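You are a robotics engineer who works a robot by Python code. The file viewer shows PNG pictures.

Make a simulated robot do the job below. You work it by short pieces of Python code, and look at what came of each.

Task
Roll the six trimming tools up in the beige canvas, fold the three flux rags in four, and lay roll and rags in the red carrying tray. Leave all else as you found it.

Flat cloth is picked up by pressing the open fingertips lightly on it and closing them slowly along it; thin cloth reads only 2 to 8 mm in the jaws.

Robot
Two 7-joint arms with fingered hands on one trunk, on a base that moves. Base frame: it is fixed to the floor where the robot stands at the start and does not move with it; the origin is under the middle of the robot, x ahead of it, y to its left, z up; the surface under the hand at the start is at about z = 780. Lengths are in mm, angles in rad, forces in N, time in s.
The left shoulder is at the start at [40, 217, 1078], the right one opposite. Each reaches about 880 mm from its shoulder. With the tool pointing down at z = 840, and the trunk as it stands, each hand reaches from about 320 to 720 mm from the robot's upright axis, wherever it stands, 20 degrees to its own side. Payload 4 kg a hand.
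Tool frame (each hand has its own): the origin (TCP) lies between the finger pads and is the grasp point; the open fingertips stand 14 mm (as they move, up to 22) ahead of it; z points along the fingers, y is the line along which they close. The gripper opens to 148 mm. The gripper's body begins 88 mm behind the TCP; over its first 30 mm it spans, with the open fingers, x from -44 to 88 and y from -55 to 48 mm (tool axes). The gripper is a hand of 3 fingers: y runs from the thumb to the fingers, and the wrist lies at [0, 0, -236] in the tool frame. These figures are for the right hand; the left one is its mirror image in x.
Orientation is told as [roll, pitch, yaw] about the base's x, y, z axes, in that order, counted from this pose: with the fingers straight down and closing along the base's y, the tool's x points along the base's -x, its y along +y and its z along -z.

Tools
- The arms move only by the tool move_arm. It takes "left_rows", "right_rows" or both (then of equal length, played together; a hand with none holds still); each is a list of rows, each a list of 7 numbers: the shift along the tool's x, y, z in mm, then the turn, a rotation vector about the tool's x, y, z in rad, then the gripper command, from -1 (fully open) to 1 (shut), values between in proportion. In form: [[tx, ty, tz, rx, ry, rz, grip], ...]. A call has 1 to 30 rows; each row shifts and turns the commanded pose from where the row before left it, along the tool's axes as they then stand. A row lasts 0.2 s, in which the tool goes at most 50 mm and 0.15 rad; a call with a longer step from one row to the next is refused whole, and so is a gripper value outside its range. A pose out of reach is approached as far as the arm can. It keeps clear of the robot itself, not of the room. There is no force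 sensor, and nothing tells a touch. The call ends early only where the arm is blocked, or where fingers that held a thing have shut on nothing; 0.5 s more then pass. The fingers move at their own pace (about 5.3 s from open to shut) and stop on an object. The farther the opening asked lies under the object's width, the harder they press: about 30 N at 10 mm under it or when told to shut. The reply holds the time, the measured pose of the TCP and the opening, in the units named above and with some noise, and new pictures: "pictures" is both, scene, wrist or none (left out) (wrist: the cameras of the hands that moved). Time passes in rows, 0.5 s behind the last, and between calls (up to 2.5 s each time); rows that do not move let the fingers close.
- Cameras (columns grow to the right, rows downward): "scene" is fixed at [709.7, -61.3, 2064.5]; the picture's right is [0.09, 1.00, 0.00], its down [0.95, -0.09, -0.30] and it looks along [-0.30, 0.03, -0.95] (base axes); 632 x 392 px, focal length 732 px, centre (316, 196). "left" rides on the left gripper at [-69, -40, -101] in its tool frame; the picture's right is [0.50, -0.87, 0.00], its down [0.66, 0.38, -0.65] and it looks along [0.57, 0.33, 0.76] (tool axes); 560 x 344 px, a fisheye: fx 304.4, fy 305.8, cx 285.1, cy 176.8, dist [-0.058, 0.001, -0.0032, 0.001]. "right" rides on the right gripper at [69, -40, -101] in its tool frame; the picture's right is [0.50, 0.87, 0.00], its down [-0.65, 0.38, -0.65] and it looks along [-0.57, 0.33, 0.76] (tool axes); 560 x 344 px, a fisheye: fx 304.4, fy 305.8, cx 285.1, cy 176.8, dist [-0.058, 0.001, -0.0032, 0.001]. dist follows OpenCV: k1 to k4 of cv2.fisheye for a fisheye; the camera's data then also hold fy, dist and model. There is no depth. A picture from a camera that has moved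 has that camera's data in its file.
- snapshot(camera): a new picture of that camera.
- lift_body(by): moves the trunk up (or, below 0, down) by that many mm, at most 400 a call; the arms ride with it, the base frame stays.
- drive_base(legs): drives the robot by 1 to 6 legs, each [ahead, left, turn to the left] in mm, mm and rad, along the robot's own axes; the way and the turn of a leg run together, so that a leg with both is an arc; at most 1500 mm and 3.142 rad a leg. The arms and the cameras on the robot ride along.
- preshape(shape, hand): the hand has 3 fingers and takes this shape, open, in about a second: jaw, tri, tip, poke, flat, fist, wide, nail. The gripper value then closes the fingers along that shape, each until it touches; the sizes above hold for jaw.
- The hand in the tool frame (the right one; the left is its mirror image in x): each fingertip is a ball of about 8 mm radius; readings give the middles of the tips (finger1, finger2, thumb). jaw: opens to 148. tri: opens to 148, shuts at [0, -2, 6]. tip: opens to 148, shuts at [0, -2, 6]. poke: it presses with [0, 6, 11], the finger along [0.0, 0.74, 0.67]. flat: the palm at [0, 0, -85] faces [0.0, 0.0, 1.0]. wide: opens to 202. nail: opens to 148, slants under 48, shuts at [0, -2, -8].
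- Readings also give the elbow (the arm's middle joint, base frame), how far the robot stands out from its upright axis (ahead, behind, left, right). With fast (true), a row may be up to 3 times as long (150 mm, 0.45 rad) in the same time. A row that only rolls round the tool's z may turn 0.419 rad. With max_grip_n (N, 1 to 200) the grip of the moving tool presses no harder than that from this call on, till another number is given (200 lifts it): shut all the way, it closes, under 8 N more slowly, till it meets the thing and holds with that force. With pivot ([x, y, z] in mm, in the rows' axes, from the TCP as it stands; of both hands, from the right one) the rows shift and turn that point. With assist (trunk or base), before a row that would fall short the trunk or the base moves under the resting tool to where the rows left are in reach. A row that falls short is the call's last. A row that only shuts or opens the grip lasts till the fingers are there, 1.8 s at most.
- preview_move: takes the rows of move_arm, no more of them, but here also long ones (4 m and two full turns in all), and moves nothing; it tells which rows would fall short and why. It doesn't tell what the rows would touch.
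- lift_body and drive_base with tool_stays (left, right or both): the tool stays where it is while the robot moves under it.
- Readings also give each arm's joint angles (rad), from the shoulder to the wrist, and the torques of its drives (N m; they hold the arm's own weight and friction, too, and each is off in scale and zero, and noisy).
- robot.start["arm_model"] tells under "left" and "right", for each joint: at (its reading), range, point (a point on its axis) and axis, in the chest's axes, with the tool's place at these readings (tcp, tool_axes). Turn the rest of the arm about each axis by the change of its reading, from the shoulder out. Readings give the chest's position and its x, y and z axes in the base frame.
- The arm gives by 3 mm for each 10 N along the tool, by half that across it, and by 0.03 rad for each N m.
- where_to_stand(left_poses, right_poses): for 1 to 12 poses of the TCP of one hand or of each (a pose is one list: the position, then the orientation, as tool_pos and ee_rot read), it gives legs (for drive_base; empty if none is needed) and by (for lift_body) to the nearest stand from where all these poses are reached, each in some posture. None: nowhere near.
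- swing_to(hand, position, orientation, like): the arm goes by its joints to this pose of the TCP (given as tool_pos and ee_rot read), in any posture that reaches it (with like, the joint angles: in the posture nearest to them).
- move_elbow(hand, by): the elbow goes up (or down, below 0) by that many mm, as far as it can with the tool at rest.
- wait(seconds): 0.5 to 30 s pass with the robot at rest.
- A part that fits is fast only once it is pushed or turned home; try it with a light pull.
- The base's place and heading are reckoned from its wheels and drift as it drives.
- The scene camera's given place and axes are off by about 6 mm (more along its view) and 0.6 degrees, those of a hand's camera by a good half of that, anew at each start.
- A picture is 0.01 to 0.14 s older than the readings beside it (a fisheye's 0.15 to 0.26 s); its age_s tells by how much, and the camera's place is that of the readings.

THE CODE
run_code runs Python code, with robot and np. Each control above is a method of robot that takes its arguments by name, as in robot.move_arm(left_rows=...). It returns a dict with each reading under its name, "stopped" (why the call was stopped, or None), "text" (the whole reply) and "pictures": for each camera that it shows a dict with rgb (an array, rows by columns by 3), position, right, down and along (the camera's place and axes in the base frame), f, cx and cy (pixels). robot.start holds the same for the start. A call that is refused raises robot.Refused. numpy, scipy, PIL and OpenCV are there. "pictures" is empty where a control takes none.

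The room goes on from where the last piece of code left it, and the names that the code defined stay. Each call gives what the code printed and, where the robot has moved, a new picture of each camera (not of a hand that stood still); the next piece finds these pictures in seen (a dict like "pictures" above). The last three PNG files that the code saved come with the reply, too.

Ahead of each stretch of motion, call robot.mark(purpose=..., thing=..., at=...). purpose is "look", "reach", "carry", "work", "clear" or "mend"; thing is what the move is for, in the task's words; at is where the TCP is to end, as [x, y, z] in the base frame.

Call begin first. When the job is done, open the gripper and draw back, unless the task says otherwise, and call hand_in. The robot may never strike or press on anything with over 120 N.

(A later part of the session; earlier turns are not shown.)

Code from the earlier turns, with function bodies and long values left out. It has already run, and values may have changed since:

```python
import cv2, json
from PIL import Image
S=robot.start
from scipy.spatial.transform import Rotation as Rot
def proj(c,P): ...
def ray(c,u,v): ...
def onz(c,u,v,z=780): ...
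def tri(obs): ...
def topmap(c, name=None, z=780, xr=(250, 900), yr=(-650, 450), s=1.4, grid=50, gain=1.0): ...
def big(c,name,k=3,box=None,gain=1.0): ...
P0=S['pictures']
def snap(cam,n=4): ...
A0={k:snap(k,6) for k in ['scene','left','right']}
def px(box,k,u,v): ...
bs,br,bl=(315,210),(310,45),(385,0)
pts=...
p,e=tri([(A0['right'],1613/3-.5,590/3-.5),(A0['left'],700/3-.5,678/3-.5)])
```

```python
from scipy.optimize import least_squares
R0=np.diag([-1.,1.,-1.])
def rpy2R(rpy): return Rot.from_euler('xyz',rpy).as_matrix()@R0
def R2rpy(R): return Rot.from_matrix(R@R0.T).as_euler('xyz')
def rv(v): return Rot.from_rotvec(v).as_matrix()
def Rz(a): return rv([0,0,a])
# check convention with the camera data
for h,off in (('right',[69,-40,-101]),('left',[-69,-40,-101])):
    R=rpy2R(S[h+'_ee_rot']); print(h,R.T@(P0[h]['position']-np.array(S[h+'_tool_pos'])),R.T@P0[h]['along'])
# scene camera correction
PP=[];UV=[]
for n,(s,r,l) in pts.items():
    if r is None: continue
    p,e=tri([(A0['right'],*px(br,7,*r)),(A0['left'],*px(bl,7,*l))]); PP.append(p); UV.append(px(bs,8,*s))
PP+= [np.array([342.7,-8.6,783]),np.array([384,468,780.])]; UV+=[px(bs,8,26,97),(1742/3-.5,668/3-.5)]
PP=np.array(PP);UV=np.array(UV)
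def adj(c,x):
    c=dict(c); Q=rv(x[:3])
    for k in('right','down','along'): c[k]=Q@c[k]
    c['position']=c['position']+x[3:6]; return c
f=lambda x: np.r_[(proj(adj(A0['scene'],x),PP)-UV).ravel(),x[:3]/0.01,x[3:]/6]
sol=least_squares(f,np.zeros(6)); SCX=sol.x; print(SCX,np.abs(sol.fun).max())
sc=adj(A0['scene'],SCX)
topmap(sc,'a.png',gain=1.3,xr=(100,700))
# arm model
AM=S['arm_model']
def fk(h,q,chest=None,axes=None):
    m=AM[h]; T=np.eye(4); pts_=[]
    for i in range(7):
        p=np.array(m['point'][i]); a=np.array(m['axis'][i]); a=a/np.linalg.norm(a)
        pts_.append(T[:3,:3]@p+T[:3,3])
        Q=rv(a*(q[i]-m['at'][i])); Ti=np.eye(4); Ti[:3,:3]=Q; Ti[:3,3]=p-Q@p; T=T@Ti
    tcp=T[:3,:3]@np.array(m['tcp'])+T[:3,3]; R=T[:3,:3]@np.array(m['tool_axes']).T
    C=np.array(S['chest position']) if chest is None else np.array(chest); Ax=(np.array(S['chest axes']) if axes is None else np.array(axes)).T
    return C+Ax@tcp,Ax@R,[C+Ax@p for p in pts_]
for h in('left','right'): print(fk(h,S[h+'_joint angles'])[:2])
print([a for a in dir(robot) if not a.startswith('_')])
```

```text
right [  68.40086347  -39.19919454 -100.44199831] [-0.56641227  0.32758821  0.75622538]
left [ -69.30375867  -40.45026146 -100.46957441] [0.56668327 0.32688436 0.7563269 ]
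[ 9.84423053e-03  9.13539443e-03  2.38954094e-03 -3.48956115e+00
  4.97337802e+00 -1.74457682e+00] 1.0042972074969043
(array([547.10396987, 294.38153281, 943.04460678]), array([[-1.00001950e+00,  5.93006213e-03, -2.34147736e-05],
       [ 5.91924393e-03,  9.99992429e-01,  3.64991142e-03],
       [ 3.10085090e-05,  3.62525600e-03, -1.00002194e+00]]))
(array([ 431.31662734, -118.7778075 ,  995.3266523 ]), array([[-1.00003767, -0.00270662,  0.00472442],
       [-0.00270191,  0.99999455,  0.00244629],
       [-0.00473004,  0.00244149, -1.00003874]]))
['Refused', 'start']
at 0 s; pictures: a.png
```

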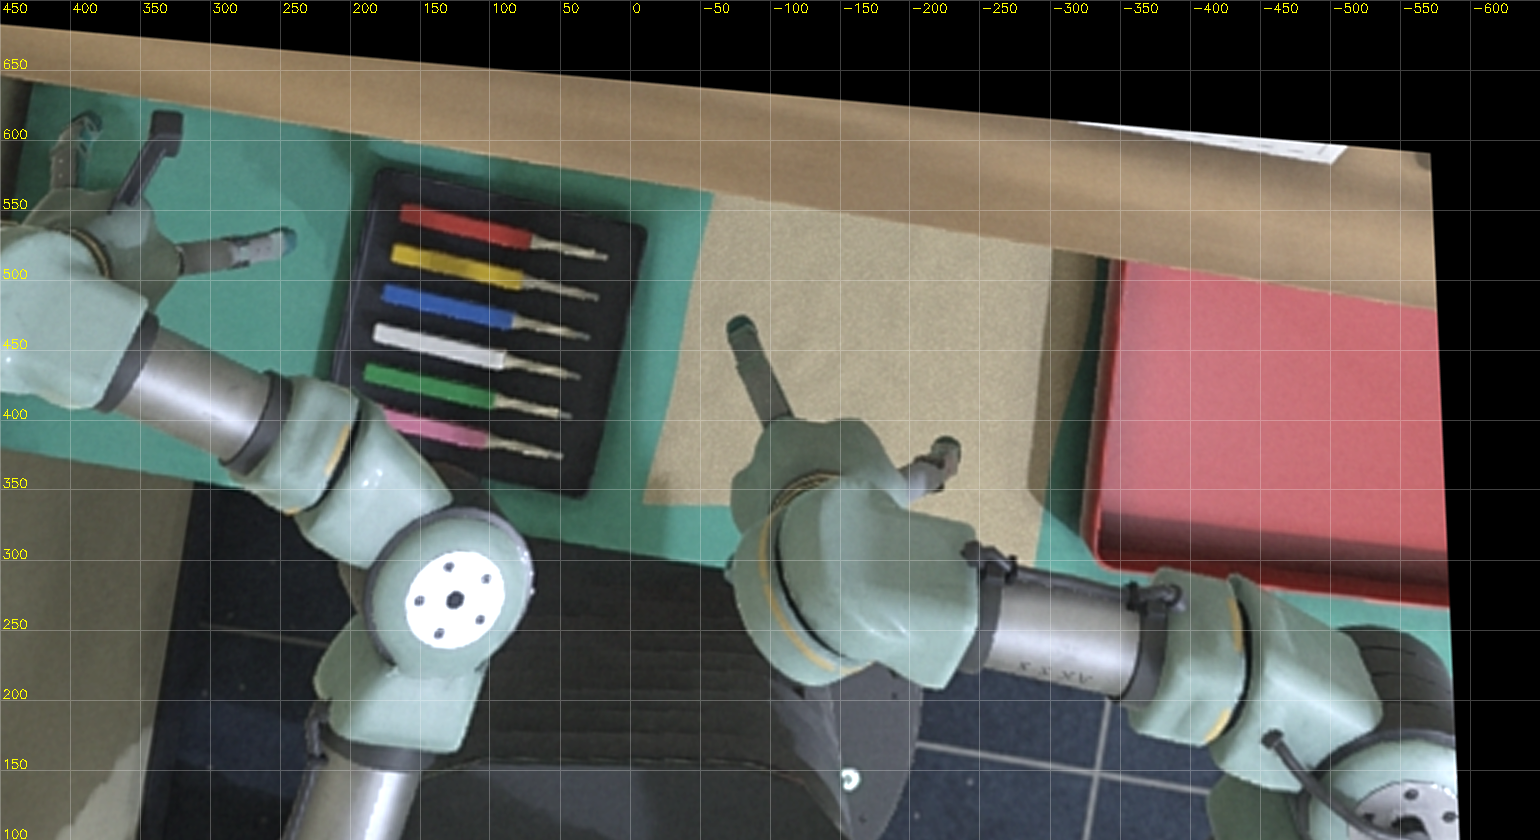

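```python
TA=-0.162
U=np.array([np.cos(TA),np.sin(TA),0]); V=np.array([-np.sin(TA),np.cos(TA),0]); Z=np.array([0,0,1.])
def W(u,v,z): return u*U+v*V+z*Z
def uv(p): p=np.asarray(p,float); return np.array([p@U,p@V,p[2]])
def ori(yaw,pitch=0,roll=0):
    # table frame: yaw about z first; then pitch>0: fingers point away from the robot; roll>0: fingers point to the left
    return rv(U*roll)@rv(-V*pitch)@Rz(TA+yaw)@R0
RG=np.array(AM['left']['range'])
def ik(h,p,R,q0,chest,axes,w=0.02):
    def f(q):
        a,B,_=fk(h,q,chest,axes)
        return np.r_[(a-p)/100,Rot.from_matrix(B@R.T).as_rotvec()*2,w*(q-q0)]
    q0=np.array(q0,float)
    s=least_squares(f,np.clip(q0,RG[:,0]+.02,RG[:,1]-.02),bounds=(RG[:,0]+.01,RG[:,1]-.01))
    a,B,P=fk(h,s.x,chest,axes)
    return s.x,np.linalg.norm(a-p),np.linalg.norm(Rot.from_matrix(B@R.T).as_rotvec()),P
CH=W(5,-90,1077); AX=np.array([U,V,Z])
d=np.radians
print(ori(0,d(30))[:,2],ori(0,0,d(30))[:,2])
rng=np.random.default_rng(0)
def explore(h,p,R,n=25):
    out=[]
    for i in range(n):
        q0=RG[:,0]+(RG[:,1]-RG[:,0])*(0.15+0.7*rng.random(7))
        q,e,er,P=ik(h,p,R,q0,CH,AX,0.002)
        if e<2 and er<0.02: out.append((q.round(2),uv(P[3]).round(0)))
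    for q,e in sorted(out,key=lambda t:(np.sign(t[0][5]),t[0][2])): print(q,e)
print('left pick yaw -90'); explore('left',W(480,205,800),ori(d(-93)))
print('left pick yaw 90'); explore('left',W(480,205,800),ori(d(87)))
```

```text
[ 0.49345334 -0.08064617 -0.8660254 ] [ 0.08064617  0.49345334 -0.8660254 ]
left pick yaw -90
[ 1.97  0.79 -2.34  1.81  2.11 -1.24  1.15] [ 298.  372. 1167.]
[ 1.57  0.92 -1.71  1.81  2.07 -1.73  1.37] [ 284.  400. 1074.]
[ 1.47  0.93 -1.57  1.81  2.07 -1.83  1.41] [ 282.  401. 1055.]
[ 1.35  0.92 -1.39  1.81  2.08 -1.96  1.47] [ 280.  400. 1029.]
[ 1.26  0.91 -1.27  1.81  2.1  -2.06  1.51] [ 279.  397. 1012.]
[ 1.02  0.82 -0.89  1.81  2.2  -2.43  1.7 ] [276. 379. 955.]
[ 0.98  0.8  -0.82  1.81  2.23 -2.52  1.75] [276. 373. 945.]
[ 1.98 -0.39  2.34  1.81 -1.57 -1.08 -0.93] [ 365.    8. 1197.]
[ 2.09 -0.27  2.56  1.81 -1.84 -0.85 -0.89] [ 362.   48. 1234.]
[ 2.01  0.76 -2.41  1.81 -1.67  1.18 -2.67] [ 300.  364. 1178.]
[ 1.65  0.91 -1.83  1.81 -2.06  1.64 -2.79] [ 286.  398. 1090.]
[ 1.03  0.83 -0.91  1.81 -2.78  2.41  2.99] [276. 380. 959.]
[ 1.    0.81 -0.86  1.81 -2.85  2.47  2.94] [276. 377. 951.]
[-0.98  2.56  0.42  1.81 -1.35  0.88 -2.69] [ 313.  319. 1229.]
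[ 1.98 -0.39  2.34  1.81  0.99  1.08  1.63] [ 365.    8. 1197.]
[ 2.09 -0.26  2.56  1.81  0.86  0.85  1.81] [ 362.   48. 1234.]
left pick yaw 90
[ 1.7   0.9  -1.9   1.81  2.07 -1.59 -1.83] [ 287.  396. 1101.]
[ 1.98 -0.39  2.34  1.81 -1.57 -1.08  2.21] [ 365.    8. 1197.]
[ 1.98 -0.39  2.34  1.81 -1.57 -1.08  2.21] [ 365.    8. 1197.]
[ 1.93  0.82 -2.26  1.81 -1.78  1.31  0.45] [ 296.  378. 1154.]
[ 1.88  0.85 -2.18  1.81 -1.84  1.38  0.44] [ 293.  384. 1141.]
[ 1.88  0.84 -2.18  1.81 -1.84  1.38  0.44] [ 293.  384. 1142.]
[ 1.65  0.91 -1.83  1.81 -2.06  1.64  0.35] [ 286.  398. 1091.]
[ 1.16  0.88 -1.11  1.81 -2.57  2.2   0.02] [277. 392. 989.]
[-0.98  2.56  0.42  1.81 -1.35  0.88  0.45] [ 313.  319. 1229.]
[-0.99  2.54  0.44  1.81 -1.39  0.91  0.46] [ 312.  324. 1224.]
[-1.02  2.49  0.52  1.81 -1.47  0.98  0.47] [ 308.  337. 1213.]
[ 1.99 -0.38  2.37  1.81  0.97  1.05 -1.49] [ 365.   13. 1202.]
at 0 s; pictures: none, as the robot has not moved
```

```python
def test(h,q0,poses):
    q=np.array(q0,float)
    for n,p,R in poses:
        q,e,er,P=ik(h,p,R,q,CH,AX,0.02)
        print(f'{n:22s}',q.round(2),'err',round(e,1),round(er,3),'elbow',uv(P[3]).round(0),'wrist',uv(P[5]).round(0))
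for yw in (90,-90):
  LP=[('pick',W(480,205,800),ori(d(yw))),('place',W(450,-80,800),ori(d(yw))),('edge',W(345,-10,790),ori(d(yw))),('edge fwd',W(480,-10,800),ori(d(yw),d(-20))),
    ('far',W(640,20,790),ori(d(yw),d(15))),('rag',W(780,200,800),ori(d(yw),d(35))),('hang',W(480,40,1080),ori(d(yw),d(50))),('side',W(480,-60,900),ori(d(yw),0,d(-70)))]
  print('left yaw',yw,'q6<0'); test('left',[1.8,.85,-2.0,1.8,2.07,-1.5,1.3 if yw<0 else -1.8],LP)
  print('left yaw',yw,'q6>0'); test('left',[1.8,.85,-2.0,1.8,-1.9,1.5,-2.7 if yw<0 else .4],LP)
for yw in (90,-90):
  RP=[('edge',W(345,-180,790),ori(d(yw))),('roll0',W(450,-80,800),ori(d(yw),d(30))),('roll1',W(450,-80,810),ori(d(yw),d(-15))),('roll2',W(450,-80,810),ori(d(yw),d(-55))),
      ('tray',W(480,-420,830),ori(d(yw))),('rag',W(770,-280,800),ori(d(yw),d(35))),('hang',W(480,-200,1080),ori(d(yw),d(50))),('side',W(480,-120,900),ori(d(yw),0,d(70)))]
  print('right yaw',yw); test('right',[1.8,.85,-2.0,1.8,-1.9,1.5,-2.7 if yw<0 else .4],RP)
```

```text
left yaw 90 q6<0
pick                   [ 1.78  0.88 -2.02  1.81  2.07 -1.5  -1.82] err 0.0 0.0 elbow [ 290.  392. 1118.] wrist [ 480.  205. 1036.]
place                  [ 1.77  0.2  -1.99  1.76  2.1  -1.39 -1.27] err 0.0 0.0 elbow [ 398.  174. 1140.] wrist [ 450.  -80. 1036.]
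edge                   [ 1.8   0.39 -2.05  2.26  1.87 -1.34 -0.93] err 0.0 0.0 elbow [ 382.  240. 1144.] wrist [ 345.  -10. 1026.]
edge fwd               [ 1.62  0.3  -1.86  1.35  2.55 -1.81 -1.59] err 0.0 0.0 elbow [ 397.  207. 1089.] wrist [ 561.  -10. 1021.]
far                    [ 1.58  0.34 -1.82  1.29  1.83 -1.42 -1.73] err 0.0 0.0 elbow [ 394.  221. 1077.] wrist [ 579.   20. 1018.]
rag                    [ 1.48  0.47 -1.73  0.81  1.63 -0.95 -2.41] err 0.0 0.0 elbow [ 378.  265. 1045.] wrist [645. 200. 993.]
hang                   [ 2.42  0.58 -1.96  2.35  1.72 -1.55 -0.88] err 0.1 0.0 elbow [ 259.  305. 1312.] wrist [ 300.   40. 1232.]
side                   [ 1.04  0.77 -1.12  1.8   2.39 -0.95 -2.3 ] err 0.0 0.0 elbow [289. 363. 950.] wrist [480. 161. 981.]
left yaw 90 q6>0
pick                   [ 1.78  0.88 -2.03  1.81 -1.94  1.5   0.45] err 0.0 0.0 elbow [ 290.  392. 1119.] wrist [ 480.  205. 1036.]
place                  [ 1.67  0.24 -1.85  1.76 -1.98  1.56  1.04] err 0.0 0.0 elbow [ 400.  186. 1106.] wrist [ 450.  -80. 1036.]
edge                   [ 1.65  0.44 -1.86  2.26 -2.15  1.58  1.35] err 0.0 0.0 elbow [ 382.  258. 1096.] wrist [ 345.  -10. 1026.]
edge fwd               [ 1.6   0.3  -1.83  1.35 -1.77  1.85  0.41] err 0.0 0.0 elbow [ 397.  208. 1083.] wrist [ 561.  -10. 1022.]
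far                    [ 1.57  0.34 -1.8   1.29 -2.14  1.43  0.59] err 0.0 0.0 elbow [ 394.  221. 1074.] wrist [ 579.   20. 1018.]
rag                    [ 1.46  0.47 -1.67  0.81 -2.07  0.98  0.21] err 0.0 0.0 elbow [ 377.  265. 1039.] wrist [645. 200. 993.]
hang                   [ 2.17  0.63 -1.65  2.35 -2.5   1.89  1.12] err 0.0 0.0 elbow [ 299.  319. 1252.] wrist [ 299.   40. 1232.]
side                   [ 0.87  0.68 -0.82  1.8  -1.52  1.17  0.39] err 0.0 0.0 elbow [280. 341. 902.] wrist [480. 161. 981.]
left yaw -90 q6<0
pick                   [ 1.78  0.88 -2.03  1.81  2.07 -1.5   1.32] err 0.0 0.0 elbow [ 290.  392. 1119.] wrist [ 480.  205. 1036.]
place                  [ 1.77  0.2  -1.99  1.76  2.11 -1.38  1.87] err 0.0 0.0 elbow [ 398.  174. 1141.] wrist [ 450.  -80. 1036.]
edge                   [ 1.8   0.39 -2.05  2.26  1.87 -1.34  2.21] err 0.0 0.0 elbow [ 382.  240. 1145.] wrist [ 345.  -10. 1026.]
edge fwd               [ 1.62  0.3  -1.87  1.35  2.55 -1.81  1.55] err 0.0 0.0 elbow [ 397.  206. 1089.] wrist [ 561.  -10. 1021.]
far                    [ 1.59  0.34 -1.82  1.29  1.84 -1.42  1.41] err 0.0 0.0 elbow [ 394.  221. 1077.] wrist [ 579.   20. 1018.]
rag                    [ 1.48  0.47 -1.74  0.81  1.63 -0.95  0.73] err 0.0 0.0 elbow [ 378.  265. 1045.] wrist [645. 200. 993.]
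hang                   [ 2.42  0.58 -1.97  2.35  1.72 -1.54  2.27] err 0.1 0.0 elbow [ 259.  304. 1312.] wrist [ 300.   40. 1232.]
side                   [ 1.05  0.77 -1.12  1.8   2.39 -0.95  0.84] err 0.0 0.0 elbow [289. 363. 950.] wrist [480. 161. 981.]
left yaw -90 q6>0
pick                   [ 1.78  0.88 -2.03  1.81 -1.94  1.49 -2.69] err 0.0 0.0 elbow [ 290.  392. 1119.] wrist [ 480.  205. 1036.]
place                  [ 1.67  0.24 -1.85  1.76 -1.97  1.55 -2.1 ] err 0.0 0.0 elbow [ 400.  186. 1107.] wrist [ 450.  -80. 1036.]
edge                   [ 1.65  0.44 -1.87  2.26 -2.15  1.58 -1.79] err 0.0 0.0 elbow [ 382.  258. 1097.] wrist [ 345.  -10. 1026.]
edge fwd               [ 1.6   0.3  -1.83  1.35 -1.77  1.84 -2.73] err 0.0 0.0 elbow [ 397.  208. 1083.] wrist [ 561.  -10. 1022.]
far                    [ 1.58  0.34 -1.8   1.29 -2.13  1.43 -2.55] err 0.0 0.0 elbow [ 394.  221. 1074.] wrist [ 579.   20. 1018.]
rag                    [ 1.46  0.47 -1.67  0.81 -2.06  0.98 -2.93] err 0.0 0.0 elbow [ 377.  265. 1039.] wrist [645. 200. 993.]
hang                   [ 2.17  0.63 -1.65  2.35 -2.5   1.89 -2.02] err 0.0 0.0 elbow [ 299.  319. 1253.] wrist [ 299.   40. 1232.]
side                   [ 0.87  0.68 -0.83  1.8  -1.51  1.17 -2.75] err 0.0 0.0 elbow [280. 341. 903.] wrist [480. 161. 981.]
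right yaw 90
edge                   [ 1.62  0.48 -1.84  2.27 -2.18  1.62  1.31] err 0.0 0.0 elbow [ 376. -451. 1088.] wrist [ 345. -180. 1026.]
roll0                  [ 1.68  0.14 -1.95  2.11 -2.68  1.73  1.56] err 0.0 0.0 elbow [ 404. -330. 1107.] wrist [ 332.  -80. 1004.]
roll1                  [ 1.53  0.17 -1.64  1.45 -1.96  1.9   0.67] err 0.0 0.0 elbow [ 404. -337. 1062.] wrist [ 511.  -80. 1038.]
roll2                  [ 1.48 -0.28 -2.56  0.31 -1.5   2.85 -0.78] err 6.7 0.036 elbow [ 383. -191. 1022.] wrist [632. -86. 952.]
tray                   [ 1.7   0.99 -1.81  1.79 -2.05  1.73  0.26] err 0.0 0.0 elbow [ 265. -594. 1102.] wrist [ 480. -420. 1066.]
rag                    [ 1.46  0.36 -1.65  0.94 -2.28  1.08  0.46] err 0.0 0.0 elbow [ 390. -407. 1037.] wrist [ 635. -280.  993.]
hang                   [ 2.16  0.57 -1.64  2.33 -2.51  1.92  1.15] err 0.0 0.0 elbow [ 310. -478. 1256.] wrist [ 299. -200. 1232.]
side                   [ 0.85  0.67 -0.79  1.8  -1.55  1.2   0.39] err 0.0 0.0 elbow [ 279. -516.  897.] wrist [ 480. -341.  981.]
right yaw -90
edge                   [ 1.63  0.48 -1.84  2.27 -2.17  1.61 -1.83] err 0.0 0.0 elbow [ 376. -450. 1090.] wrist [ 345. -180. 1026.]
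roll0                  [ 1.68  0.14 -1.96  2.11 -2.68  1.72 -1.57] err 0.0 0.0 elbow [ 404. -329. 1109.] wrist [ 332.  -80. 1004.]
roll1                  [ 1.53  0.17 -1.65  1.45 -1.95  1.89 -2.47] err 0.0 0.0 elbow [ 404. -337. 1063.] wrist [ 511.  -80. 1038.]
roll2                  [ 1.49  0.02 -1.86  0.89 -1.57  2.24 -2.99] err 22.4 0.169 elbow [ 404. -286. 1042.] wrist [ 601. -101.  971.]
tray                   [ 1.66  0.99 -1.75  1.79 -2.08  1.76 -2.9 ] err 0.0 0.0 elbow [ 264. -595. 1095.] wrist [ 480. -420. 1066.]
rag                    [ 1.44  0.36 -1.61  0.94 -2.32  1.11 -2.7 ] err 0.0 0.0 elbow [ 389. -407. 1032.] wrist [ 635. -280.  993.]
hang                   [ 2.13  0.57 -1.61  2.33 -2.54  1.96 -2.02] err 0.0 0.0 elbow [ 314. -478. 1250.] wrist [ 299. -200. 1232.]
side                   [ 0.82  0.65 -0.74  1.8  -1.59  1.24 -2.75] err 0.0 0.0 elbow [ 278. -511.  889.] wrist [ 480. -341.  981.]
at 0 s; pictures: none, as the robot has not moved
```

```python
from scipy.spatial.transform import Slerp
ST={}; CMD={}; GR={'left':-1.,'right':-1.}; LOG=[]
def upd(r,sync=()):
    for k,v in r.items():
        if k not in('pictures','text'): ST[k]=v
    for h in sync: CMD[h]=meas(h)
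    LOG.append({k:v for k,v in r.items() if k!='pictures'})
    return r
def meas(h): return np.array(ST[h+'_tool_pos'],float),rpy2R(ST[h+'_ee_rot'])
upd(S,('left','right'))
def g_of(w): return float(np.clip(1-2*w/148,-1,1))
def show(hs=('left','right')):
    for h in hs:
        p,R=meas(h); c,Rc=CMD[h]
        print(h,'uvz',uv(p).round(1),'meas-cmd',uv(p-c).round(1),'drot',Rot.from_matrix(R@Rc.T).as_rotvec().round(3),'w',ST[h+'_grip_width'],'q',np.round(ST[h+'_joint angles'],2),'elbow',uv(ST[h+'_elbow']).round(0))
    print('t',ST.get('clock'),'stopped',ST.get('stopped'),'chest',uv(ST['chest position']).round(0))
def path(h,wps,step=40,rstep=0.13,ease=True,n=None,start=None,rnd=0):
    """wps: list of (p,R[,w]); returns a list of (p,R,g) per row"""
    p0,Rr0=CMD[h] if start is None else start[:2]
    Ps=[p0];Rs=[Rr0];Gs=[GR[h] if start is None else start[2]]
    for w in wps:
        Ps.append(np.array(w[0],float) if w[0] is not None else Ps[-1]); Rs.append(w[1] if w[1] is not None else Rs[-1])
        Gs.append(g_of(w[2]) if len(w)>2 and w[2] is not None else Gs[-1])
    c=[0]
    for i in range(1,len(Ps)):
        c.append(c[-1]+max(np.linalg.norm(Ps[i]-Ps[i-1])/step,np.linalg.norm(Rot.from_matrix(Rs[i]@Rs[i-1].T).as_rotvec())/rstep,1e-3))
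    c=np.array(c); T=c[-1]
    N=n or max(1,int(np.ceil(T+(1.0 if ease and T>1.5 else 0))))
    wts=np.ones(N)
    if ease and N>=3: wts[0]=0.55; wts[-1]=0.45
    s=np.clip(np.cumsum(wts)/wts.sum()*T,0,T)
    sl=Slerp(c,Rot.from_matrix(np.array(Rs))); Ps=np.array(Ps)
    def pos(t): return np.array([np.interp(t,c,Ps[:,k]) for k in range(3)])
    out=[]
    for t in s:
        e=min(rnd,t,T-t)
        p=np.mean([pos(t+x) for x in np.linspace(-e,e,9)],0) if e>0 else pos(t)
        i=min(int(np.searchsorted(c,t-1e-9)),len(c)-1)
        out.append((p,sl([t]).as_matrix()[0],Gs[max(i,1)]))
    return out
def torows(h,seq,start=None):
    p,R=CMD[h] if start is None else start; rows=[]
    for P,Q,g in seq:
        rows.append([*map(float,R.T@(P-p)),*map(float,Rot.from_matrix(R.T@Q).as_rotvec()),float(g)]); p,R=P,Q
    return rows
def run(left=None,right=None,free=False,pv=False,quiet=False,**kw):
    seqs={h:list(s) for h,s in(('left',left),('right',right)) if s}
    N=max(len(s) for s in seqs.values())
    for h in seqs: seqs[h]+= [seqs[h][-1]]*(N-len(seqs[h]))
    if pv:
        r=robot.preview_move(**{h+'_rows':torows(h,s[:30]) for h,s in seqs.items()}); print(N,'rows;',r['text']); return r
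    for i in range(0,N,30):
        a={h+'_rows':torows(h,s[i:i+30]) for h,s in seqs.items()}
        r=upd(robot.move_arm(**a,**kw))
        for h,s in seqs.items():
            P,Q,g=s[min(i+29,N-1)]; CMD[h]=(P,Q); GR[h]=g
        if r['stopped']:
            print('STOPPED',r['stopped'],r['text'][:600])
            show(seqs)
            for h in seqs: CMD[h]=meas(h)
            return r
    if not quiet: show(seqs)
    if free:
        for h in seqs:
            p,R=meas(h); c,Rc=CMD[h]
            CMD[h]=((p+c)/2, rv(Rot.from_matrix(R@Rc.T).as_rotvec()/2)@Rc)
    return r
def hold(h,w=None,n=1,start=None):
    p,R=CMD[h] if start is None else start[:2]
    g=(GR[h] if start is None else start[2]) if w is None else g_of(w)
    return [(p,R,g)]*n
def mark(purpose,thing,at): robot.mark(purpose=purpose,thing=thing,at=[float(x) for x in at])
mark('reach','trimming tools',W(550,206,940))
r=upd(robot.drive_base(legs=[[-7,-90,-0.165]]),('left','right')); print(r['text']); show()
```

```text
clock: 1.9
left_tool_pos: [577.7, 106.7, 939.0]
left_ee_rot: [0.003, 0.007, -0.171]
left_grip_width: 148.0
left_shape: jaw
left_fingertips: [[-70.8, 41.0, 5.6], [70.8, 41.2, 5.6], [-0.5, -82.1, 5.9]]
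left_joint angles: [1.51, -0.417, 1.124, 1.457, -0.387, -2.615, 1.635]
left_joint torques: [20.27, -0.76, -4.82, 1.43, 0.08, 0.12, 0.07]
left_elbow: [380.0, -64.0, 1070.0]
right_tool_pos: [395.8, -281.7, 992.1]
right_ee_rot: [0.002, 0.002, -0.164]
right_grip_width: 148.0
right_shape: jaw
right_fingertips: [[71.3, 41.1, 5.9], [-70.7, 41.0, 6.3], [0.3, -81.4, 4.5]]
right_joint angles: [1.967, 0.553, -1.604, 1.892, -1.857, 1.993, 2.255]
right_joint torques: [16.86, -1.53, 7.05, -1.65, -0.14, 0.23, -0.03]
right_elbow: [258.0, -526.0, 1203.0]
trunk travel left (down, up): [-248.0, 258.0]
robot x, y, heading: [-16.1, -91.6, -0.165]
stands out: [650.0, 280.0, 350.0, 440.0]
chest position: [-9.9, -92.9, 1077.2]
chest axes: [[0.9862, -0.1652, -0.0051], [0.1652, 0.9863, -0.0003], [0.005, -0.0005, 1.0]]
left uvz [552.9 198.5 939. ] meas-cmd [0. 0. 0.] drot [0. 0. 0.] w 148.0 q [ 1.51 -0.42  1.12  1.46 -0.39 -2.62  1.64] elbow [ 385.   -2. 1070.]
right uvz [ 436.1 -214.2  992.1] meas-cmd [0. 0. 0.] drot [0. 0. 0.] w 148.0 q [ 1.97  0.55 -1.6   1.89 -1.86  1.99  2.26] elbow [ 339. -477. 1203.]
t 1.9 stopped None chest [   5.  -93. 1077.]
at 2 s; pictures: scene, right, left
```

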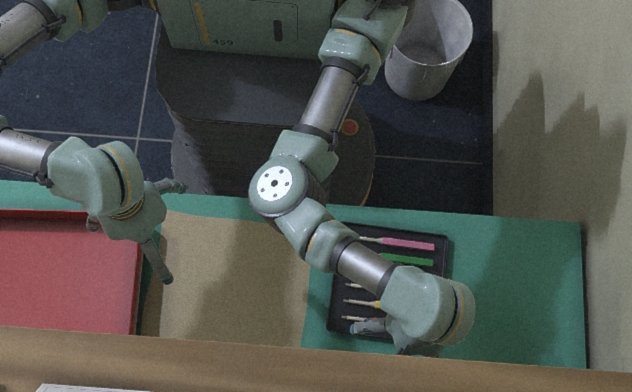

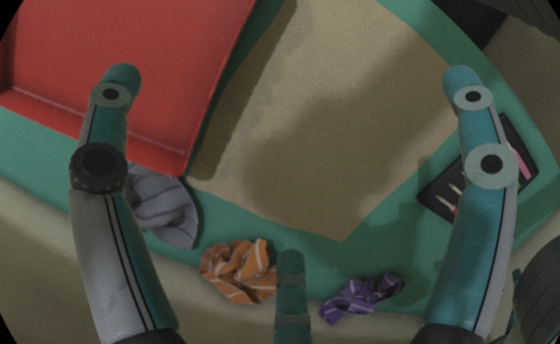

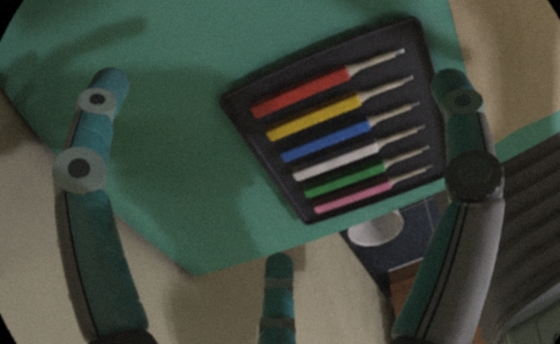

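```python
def tmap(c,name=None,z=780,ur=(280,920),vr=(-620,480),s=1.4,grid=50,gain=1.3,marks=()):
    H=int((ur[1]-ur[0])*s); Wd=int((vr[1]-vr[0])*s)
    X=ur[1]-np.arange(H)/s; Y=vr[1]-np.arange(Wd)/s
    XX,YY=np.meshgrid(X,Y,indexing='ij')
    q=proj(c,XX[...,None]*U+YY[...,None]*V+z*Z).astype(np.float32)
    im=cv2.remap(c['rgb'],q[...,0],q[...,1],cv2.INTER_CUBIC)
    im=np.clip(im*float(gain),0,255).astype(np.uint8)
    if grid:
        ov=im.copy()
        us=range(int(np.ceil(ur[0]/grid))*grid,int(ur[1])+1,grid); vs=range(int(np.ceil(vr[0]/grid))*grid,int(vr[1])+1,grid)
        for x in us: r=int((ur[1]-x)*s); cv2.line(ov,(0,r),(Wd,r),(255,255,255),1)
        for y in vs: k=int((vr[1]-y)*s); cv2.line(ov,(k,0),(k,H),(255,255,255),1)
        im=cv2.addWeighted(ov,0.22,im,0.78,0)
        for x in us: r=int((ur[1]-x)*s); cv2.putText(im,str(x),(2,r-2),0,0.45,(255,255,0),1)
        for y in vs: k=int((vr[1]-y)*s); cv2.putText(im,str(y),(k+2,12),0,0.45,(255,255,0),1)
    for m in marks:
        cv2.circle(im,(int((vr[1]-m[1])*s),int((ur[1]-m[0])*s)),max(2,int(m[2]*s)) if len(m)>2 else 3,(255,0,255),1)
    if name: Image.fromarray(im).save(name)
    return im
A1={k:snap(k,4) for k in ['scene','left','right']}
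tmap(adj(A1['scene'],SCX),'a.png',ur=(200,620)); tmap(A1['right'],'b.png'); tmap(A1['left'],'c.png',z=797,ur=(320,580),vr=(60,320),s=4,grid=20)
CH=np.array(ST['chest position']);AX=np.array(ST['chest axes'])
qL=np.array(ST['left_joint angles'])
q1,e,er,P=ik('left',W(490,205,900),ori(d(-93)),[1.9,.85,-2.0,1.8,2.07,-1.5,1.3],CH,AX); print(q1.round(2))
for t in np.linspace(0,1,11):
    a,B,P=fk('left',qL+(q1-qL)*t,CH,AX); print(round(t,1),'tcp',uv(a).round(0),'z',uv(B[:,2]).round(2),'elbow',uv(P[3]).round(0),'wrist',uv(P[5]).round(0))
```

```text
[ 2.01  0.87 -2.04  1.76  2.33 -1.68  1.27]
0.0 tcp [548. 199. 942.] z [-0.  0. -1.] elbow [ 3.85e+02 -1.00e+00  1.07e+03] wrist [ 549.  199. 1178.]
0.1 tcp [ 610.  255. 1075.] z [ 0.44  0.17 -0.88] elbow [ 397.   39. 1095.] wrist [ 507.  214. 1283.]
0.2 tcp [ 633.  271. 1224.] z [ 0.74  0.3  -0.59] elbow [ 402.   78. 1119.] wrist [ 458.  200. 1364.]
0.3 tcp [ 629.  239. 1350.] z [ 0.91  0.32 -0.27] elbow [ 402.  116. 1140.] wrist [ 415.  163. 1415.]
0.4 tcp [ 619.  169. 1422.] z [ 0.97  0.22 -0.06] elbow [ 397.  154. 1158.] wrist [ 389.  118. 1435.]
0.5 tcp [ 621.   92. 1422.] z [ 1.    0.07 -0.02] elbow [ 388.  191. 1172.] wrist [ 386.   76. 1426.]
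0.6 tcp [ 635.   42. 1356.] z [ 0.99 -0.03 -0.16] elbow [ 376.  230. 1182.] wrist [ 403.   50. 1394.]
0.7 tcp [ 646.   40. 1244.] z [ 0.9  -0.04 -0.43] elbow [ 359.  269. 1187.] wrist [ 433.   50. 1345.]
0.8 tcp [ 631.   82. 1115.] z [ 0.7   0.02 -0.71] elbow [ 338.  308. 1188.] wrist [ 466.   78. 1282.]
0.9 tcp [578. 147. 994.] z [ 0.38  0.06 -0.92] elbow [ 311.  347. 1184.] wrist [ 488.  133. 1212.]
1.0 tcp [490. 205. 900.] z [ 0. -0. -1.] elbow [ 279.  384. 1175.] wrist [ 490.  205. 1136.]
at 2 s; pictures: a.png, b.png, c.png
```

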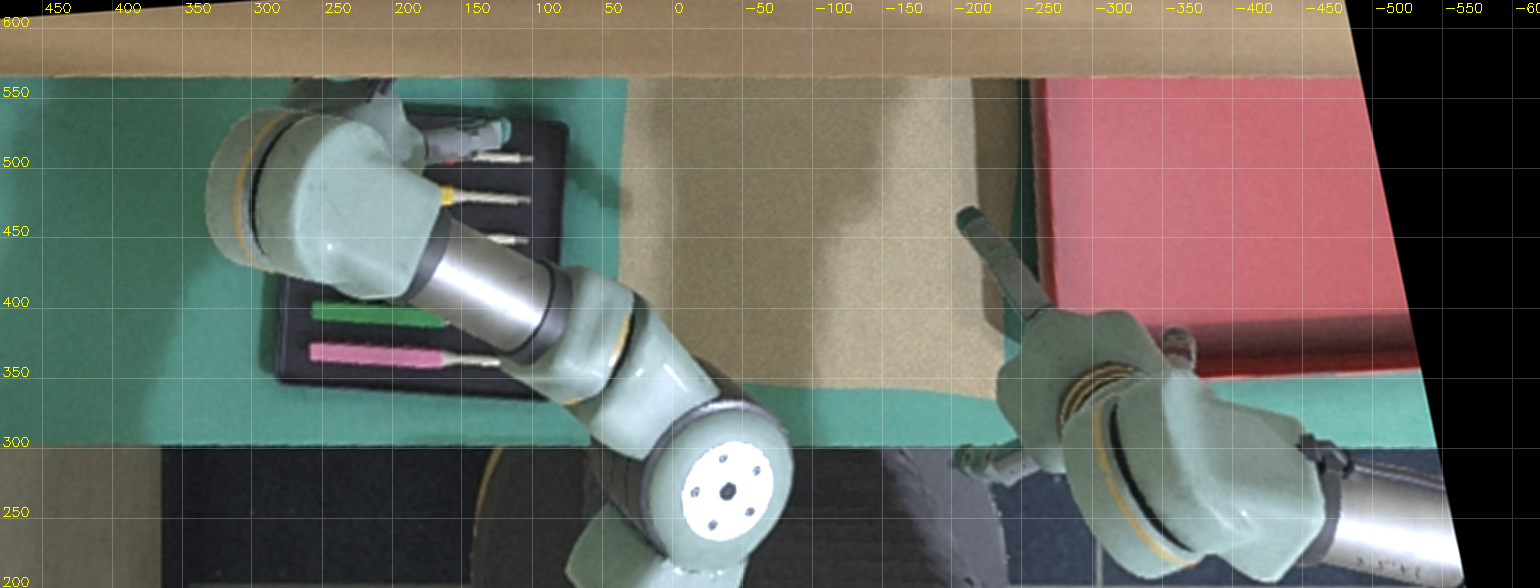

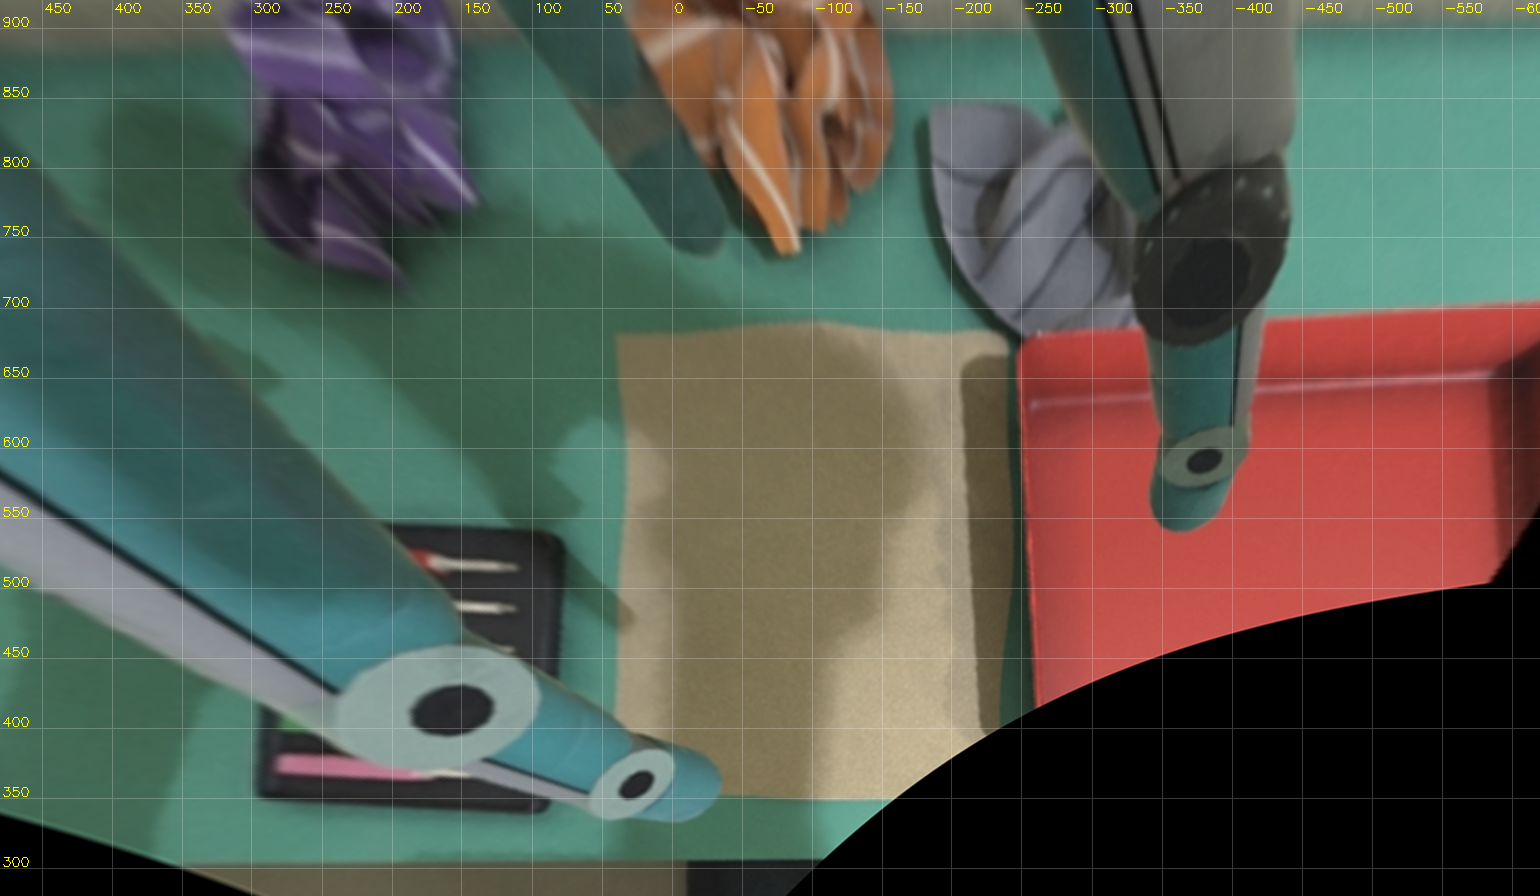

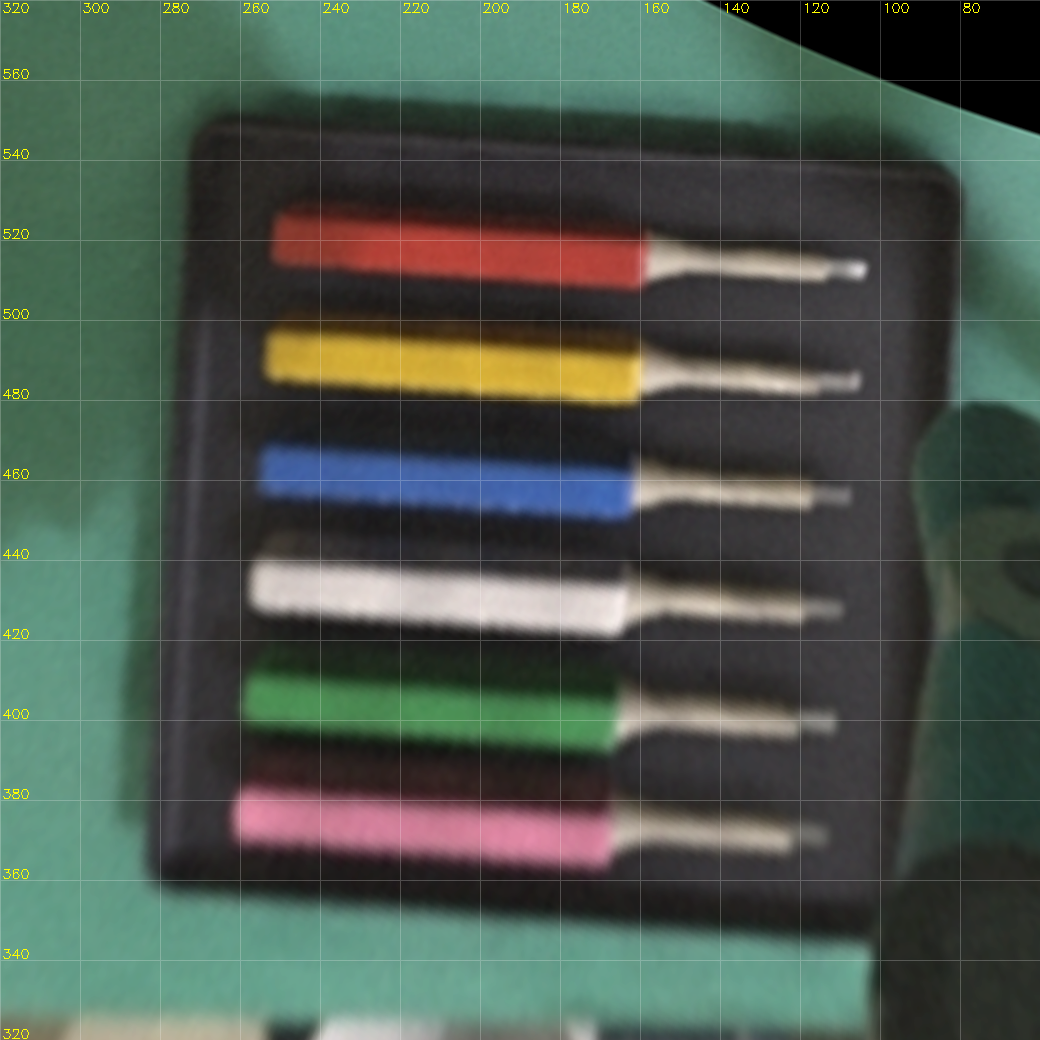

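```python
def sweep(h,qs,n=8,pr=False):
    out=[]
    for a,b in zip(qs[:-1],qs[1:]):
        for t in np.linspace(0,1,n):
            p,B,P=fk(h,a+(b-a)*t,CH,AX); out.append(np.r_[uv(p),uv(P[3]),uv(P[5]),uv(B[:,2])])
            if pr: print(round(t,2),'tcp',uv(p).round(0),'z',uv(B[:,2]).round(2),'elbow',uv(P[3]).round(0),'wrist',uv(P[5]).round(0))
    return np.array(out)
q1,e,er,P=ik('left',W(485,205,900),ori(d(-93)),[1.7,.85,-1.6,1.8,2.07,-1.8,1.3],CH,AX); print(q1.round(2))
def cost(qm):
    o=sweep('left',[qL,qm,q1],7); tcp=o[:,:3]
    pos=lambda x: np.maximum(x,0)
    return np.r_[np.diff(tcp,axis=0).ravel()/100,pos(900-tcp[:,2])/5,pos(890-o[:,5])/5,pos(o[:,8]-1230)/20,pos(tcp[:,2]-1080)/10,pos(tcp[:,0]-720)/10,pos(tcp[:,1]-370)/10,0.3*(qm-(qL+q1)/2)]
best=None
for i in range(6):
    x0=np.clip((qL+q1)/2+rng.normal(0,.3,7)-[0.8,0,0,0,0,0,0],RG[:,0]+.15,RG[:,1]-.15)
    s=least_squares(cost,x0,bounds=(RG[:,0]+.1,RG[:,1]-.1))
    print(round(s.cost,2),s.x.round(2))
    if best is None or s.cost<best.cost: best=s
qm=best.x; sweep('left',[qL,qm,q1],7,True);
```

```text
[ 1.8   0.92 -1.71  1.79  2.34 -1.93  1.43]
1.51 [ 0.96  0.17 -0.6   1.36  0.56 -2.76  1.53]
1.36 [ 0.97  0.53  0.09  1.17  2.5  -2.76  1.53]
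1.36 [ 0.97  0.53  0.09  1.17  2.5  -2.76  1.53]
1.36 [ 0.97  0.53  0.09  1.17  2.5  -2.76  1.53]
1.36 [ 0.97  0.53  0.09  1.17  2.5  -2.76  1.53]
1.51 [ 0.96  0.17 -0.6   1.36  0.56 -2.76  1.53]
0.0 tcp [548. 199. 942.] z [-0.  0. -1.] elbow [ 3.85e+02 -1.00e+00  1.07e+03] wrist [ 549.  199. 1178.]
0.17 tcp [615. 232. 951.] z [ 0.28 -0.06 -0.96] elbow [ 398.   52. 1041.] wrist [ 549.  245. 1177.]
0.33 tcp [660. 251. 965.] z [ 0.47 -0.14 -0.87] elbow [ 401.  107. 1012.] wrist [ 549.  283. 1170.]
0.5 tcp [680. 252. 970.] z [ 0.55 -0.26 -0.79] elbow [393. 161. 984.] wrist [ 550.  314. 1157.]
0.67 tcp [673. 241. 960.] z [ 0.52 -0.43 -0.74] elbow [376. 213. 959.] wrist [ 550.  341. 1135.]
0.83 tcp [638. 226. 939.] z [ 0.38 -0.6  -0.7 ] elbow [350. 263. 939.] wrist [ 549.  368. 1104.]
1.0 tcp [582. 220. 916.] z [ 0.17 -0.75 -0.64] elbow [317. 310. 926.] wrist [ 543.  398. 1066.]
0.0 tcp [582. 220. 916.] z [ 0.17 -0.75 -0.64] elbow [317. 310. 926.] wrist [ 543.  398. 1066.]
0.17 tcp [585. 191. 959.] z [ 0.15 -0.63 -0.76] elbow [328. 323. 968.] wrist [ 549.  340. 1138.]
0.33 tcp [578. 168. 979.] z [ 0.14 -0.49 -0.86] elbow [ 332.  336. 1008.] wrist [ 544.  284. 1182.]
0.5 tcp [565. 156. 979.] z [ 0.13 -0.35 -0.93] elbow [ 328.  349. 1045.] wrist [ 533.  238. 1198.]
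0.67 tcp [546. 158. 962.] z [ 0.11 -0.21 -0.97] elbow [ 318.  364. 1077.] wrist [ 520.  208. 1191.]
0.83 tcp [520. 176. 934.] z [ 0.07 -0.09 -0.99] elbow [ 302.  379. 1106.] wrist [ 504.  197. 1168.]
1.0 tcp [485. 205. 900.] z [ 0. -0. -1.] elbow [ 281.  396. 1128.] wrist [ 485.  205. 1136.]
at 2 s; pictures: none, as the robot has not moved
```

```python
def swing(h,p,R,like):
    r=upd(robot.swing_to(hand=h,position=[float(x) for x in p],orientation=[float(x) for x in R2rpy(R)],like=[float(x) for x in like]))
    CMD[h]=(np.array(p,float),R)
    if r['stopped']: print('STOPPED',r['text']); CMD[h]=meas(h)
    show([h]); return r
pm,Rm,_=fk('left',qm,CH,AX); Rm=Rot.from_matrix(Rm).as_matrix()
TY=-d(90)-0.055
mark('reach','trimming tools',W(500,207,890))
r=swing('left',pm,Rm,qm)
if not r['stopped'] and np.abs(np.array(ST['left_joint angles'])-qm).max()<0.5:
    r=swing('left',W(500,207,890),ori(TY),q1)
```

```text
left uvz [582.3 219.9 916.4] meas-cmd [0.  0.2 0.2] drot [-0.001  0.001 -0.002] w 148.0 q [ 0.96  0.62 -0.05  1.19  2.45 -2.52  1.37] elbow [304. 332. 932.]
t 7.1 stopped None chest [   5.  -93. 1077.]
left uvz [499.6 206.8 890.2] meas-cmd [-0.4 -0.2  0.2] drot [-0.002  0.004 -0.001] w 148.0 q [ 1.78  0.91 -1.72  1.74  2.32 -1.9   1.38] elbow [ 286.  391. 1126.]
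t 10.8 stopped None chest [   5.  -93. 1076.]
at 11 s; pictures: scene, left
```

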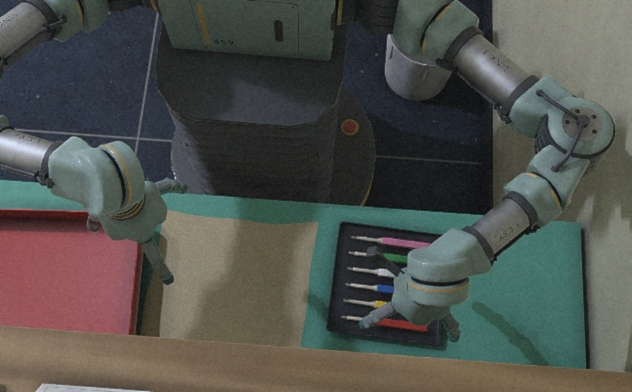

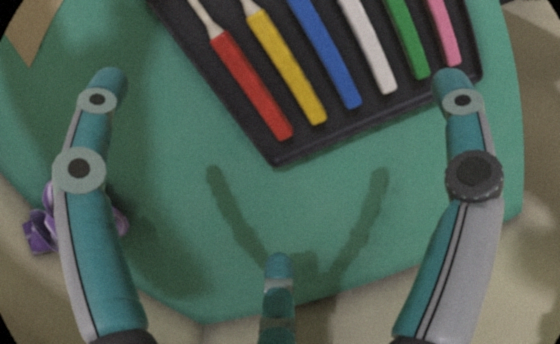

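```python
def snap(cam,n=4):
    acc=[]; cs=[]
    for i in range(n):
        r=robot.snapshot(camera=cam); c=dict(r['pictures'][cam]); acc.append(c['rgb'].astype(float)); cs.append(c)
    c['rgb']=np.clip(np.mean(acc,0),0,255).astype(np.uint8)
    for k in('position','right','down','along'): c[k]=np.mean([x[k] for x in cs],0)
    c['_sd']=np.std([x['position'] for x in cs],0)
    return c
A2={'left':snap('left',6)}; print(A2['left']['_sd'],uv(A2['left']['position']))
tmap(A2['left'],'a.png',z=797,ur=(320,580),vr=(60,320),s=4,grid=20)
tmap(A0['left'],'b.png',z=797,ur=(320,580),vr=(60,320),s=4,grid=20)
big(A2['left'],'c.png',3,gain=1.5)
```

```text
[0.00000000e+00 1.29726761e-14 0.00000000e+00] [456.91308276 139.92871329 990.9       ]
at 11 s; pictures: a.png, b.png, c.png
```

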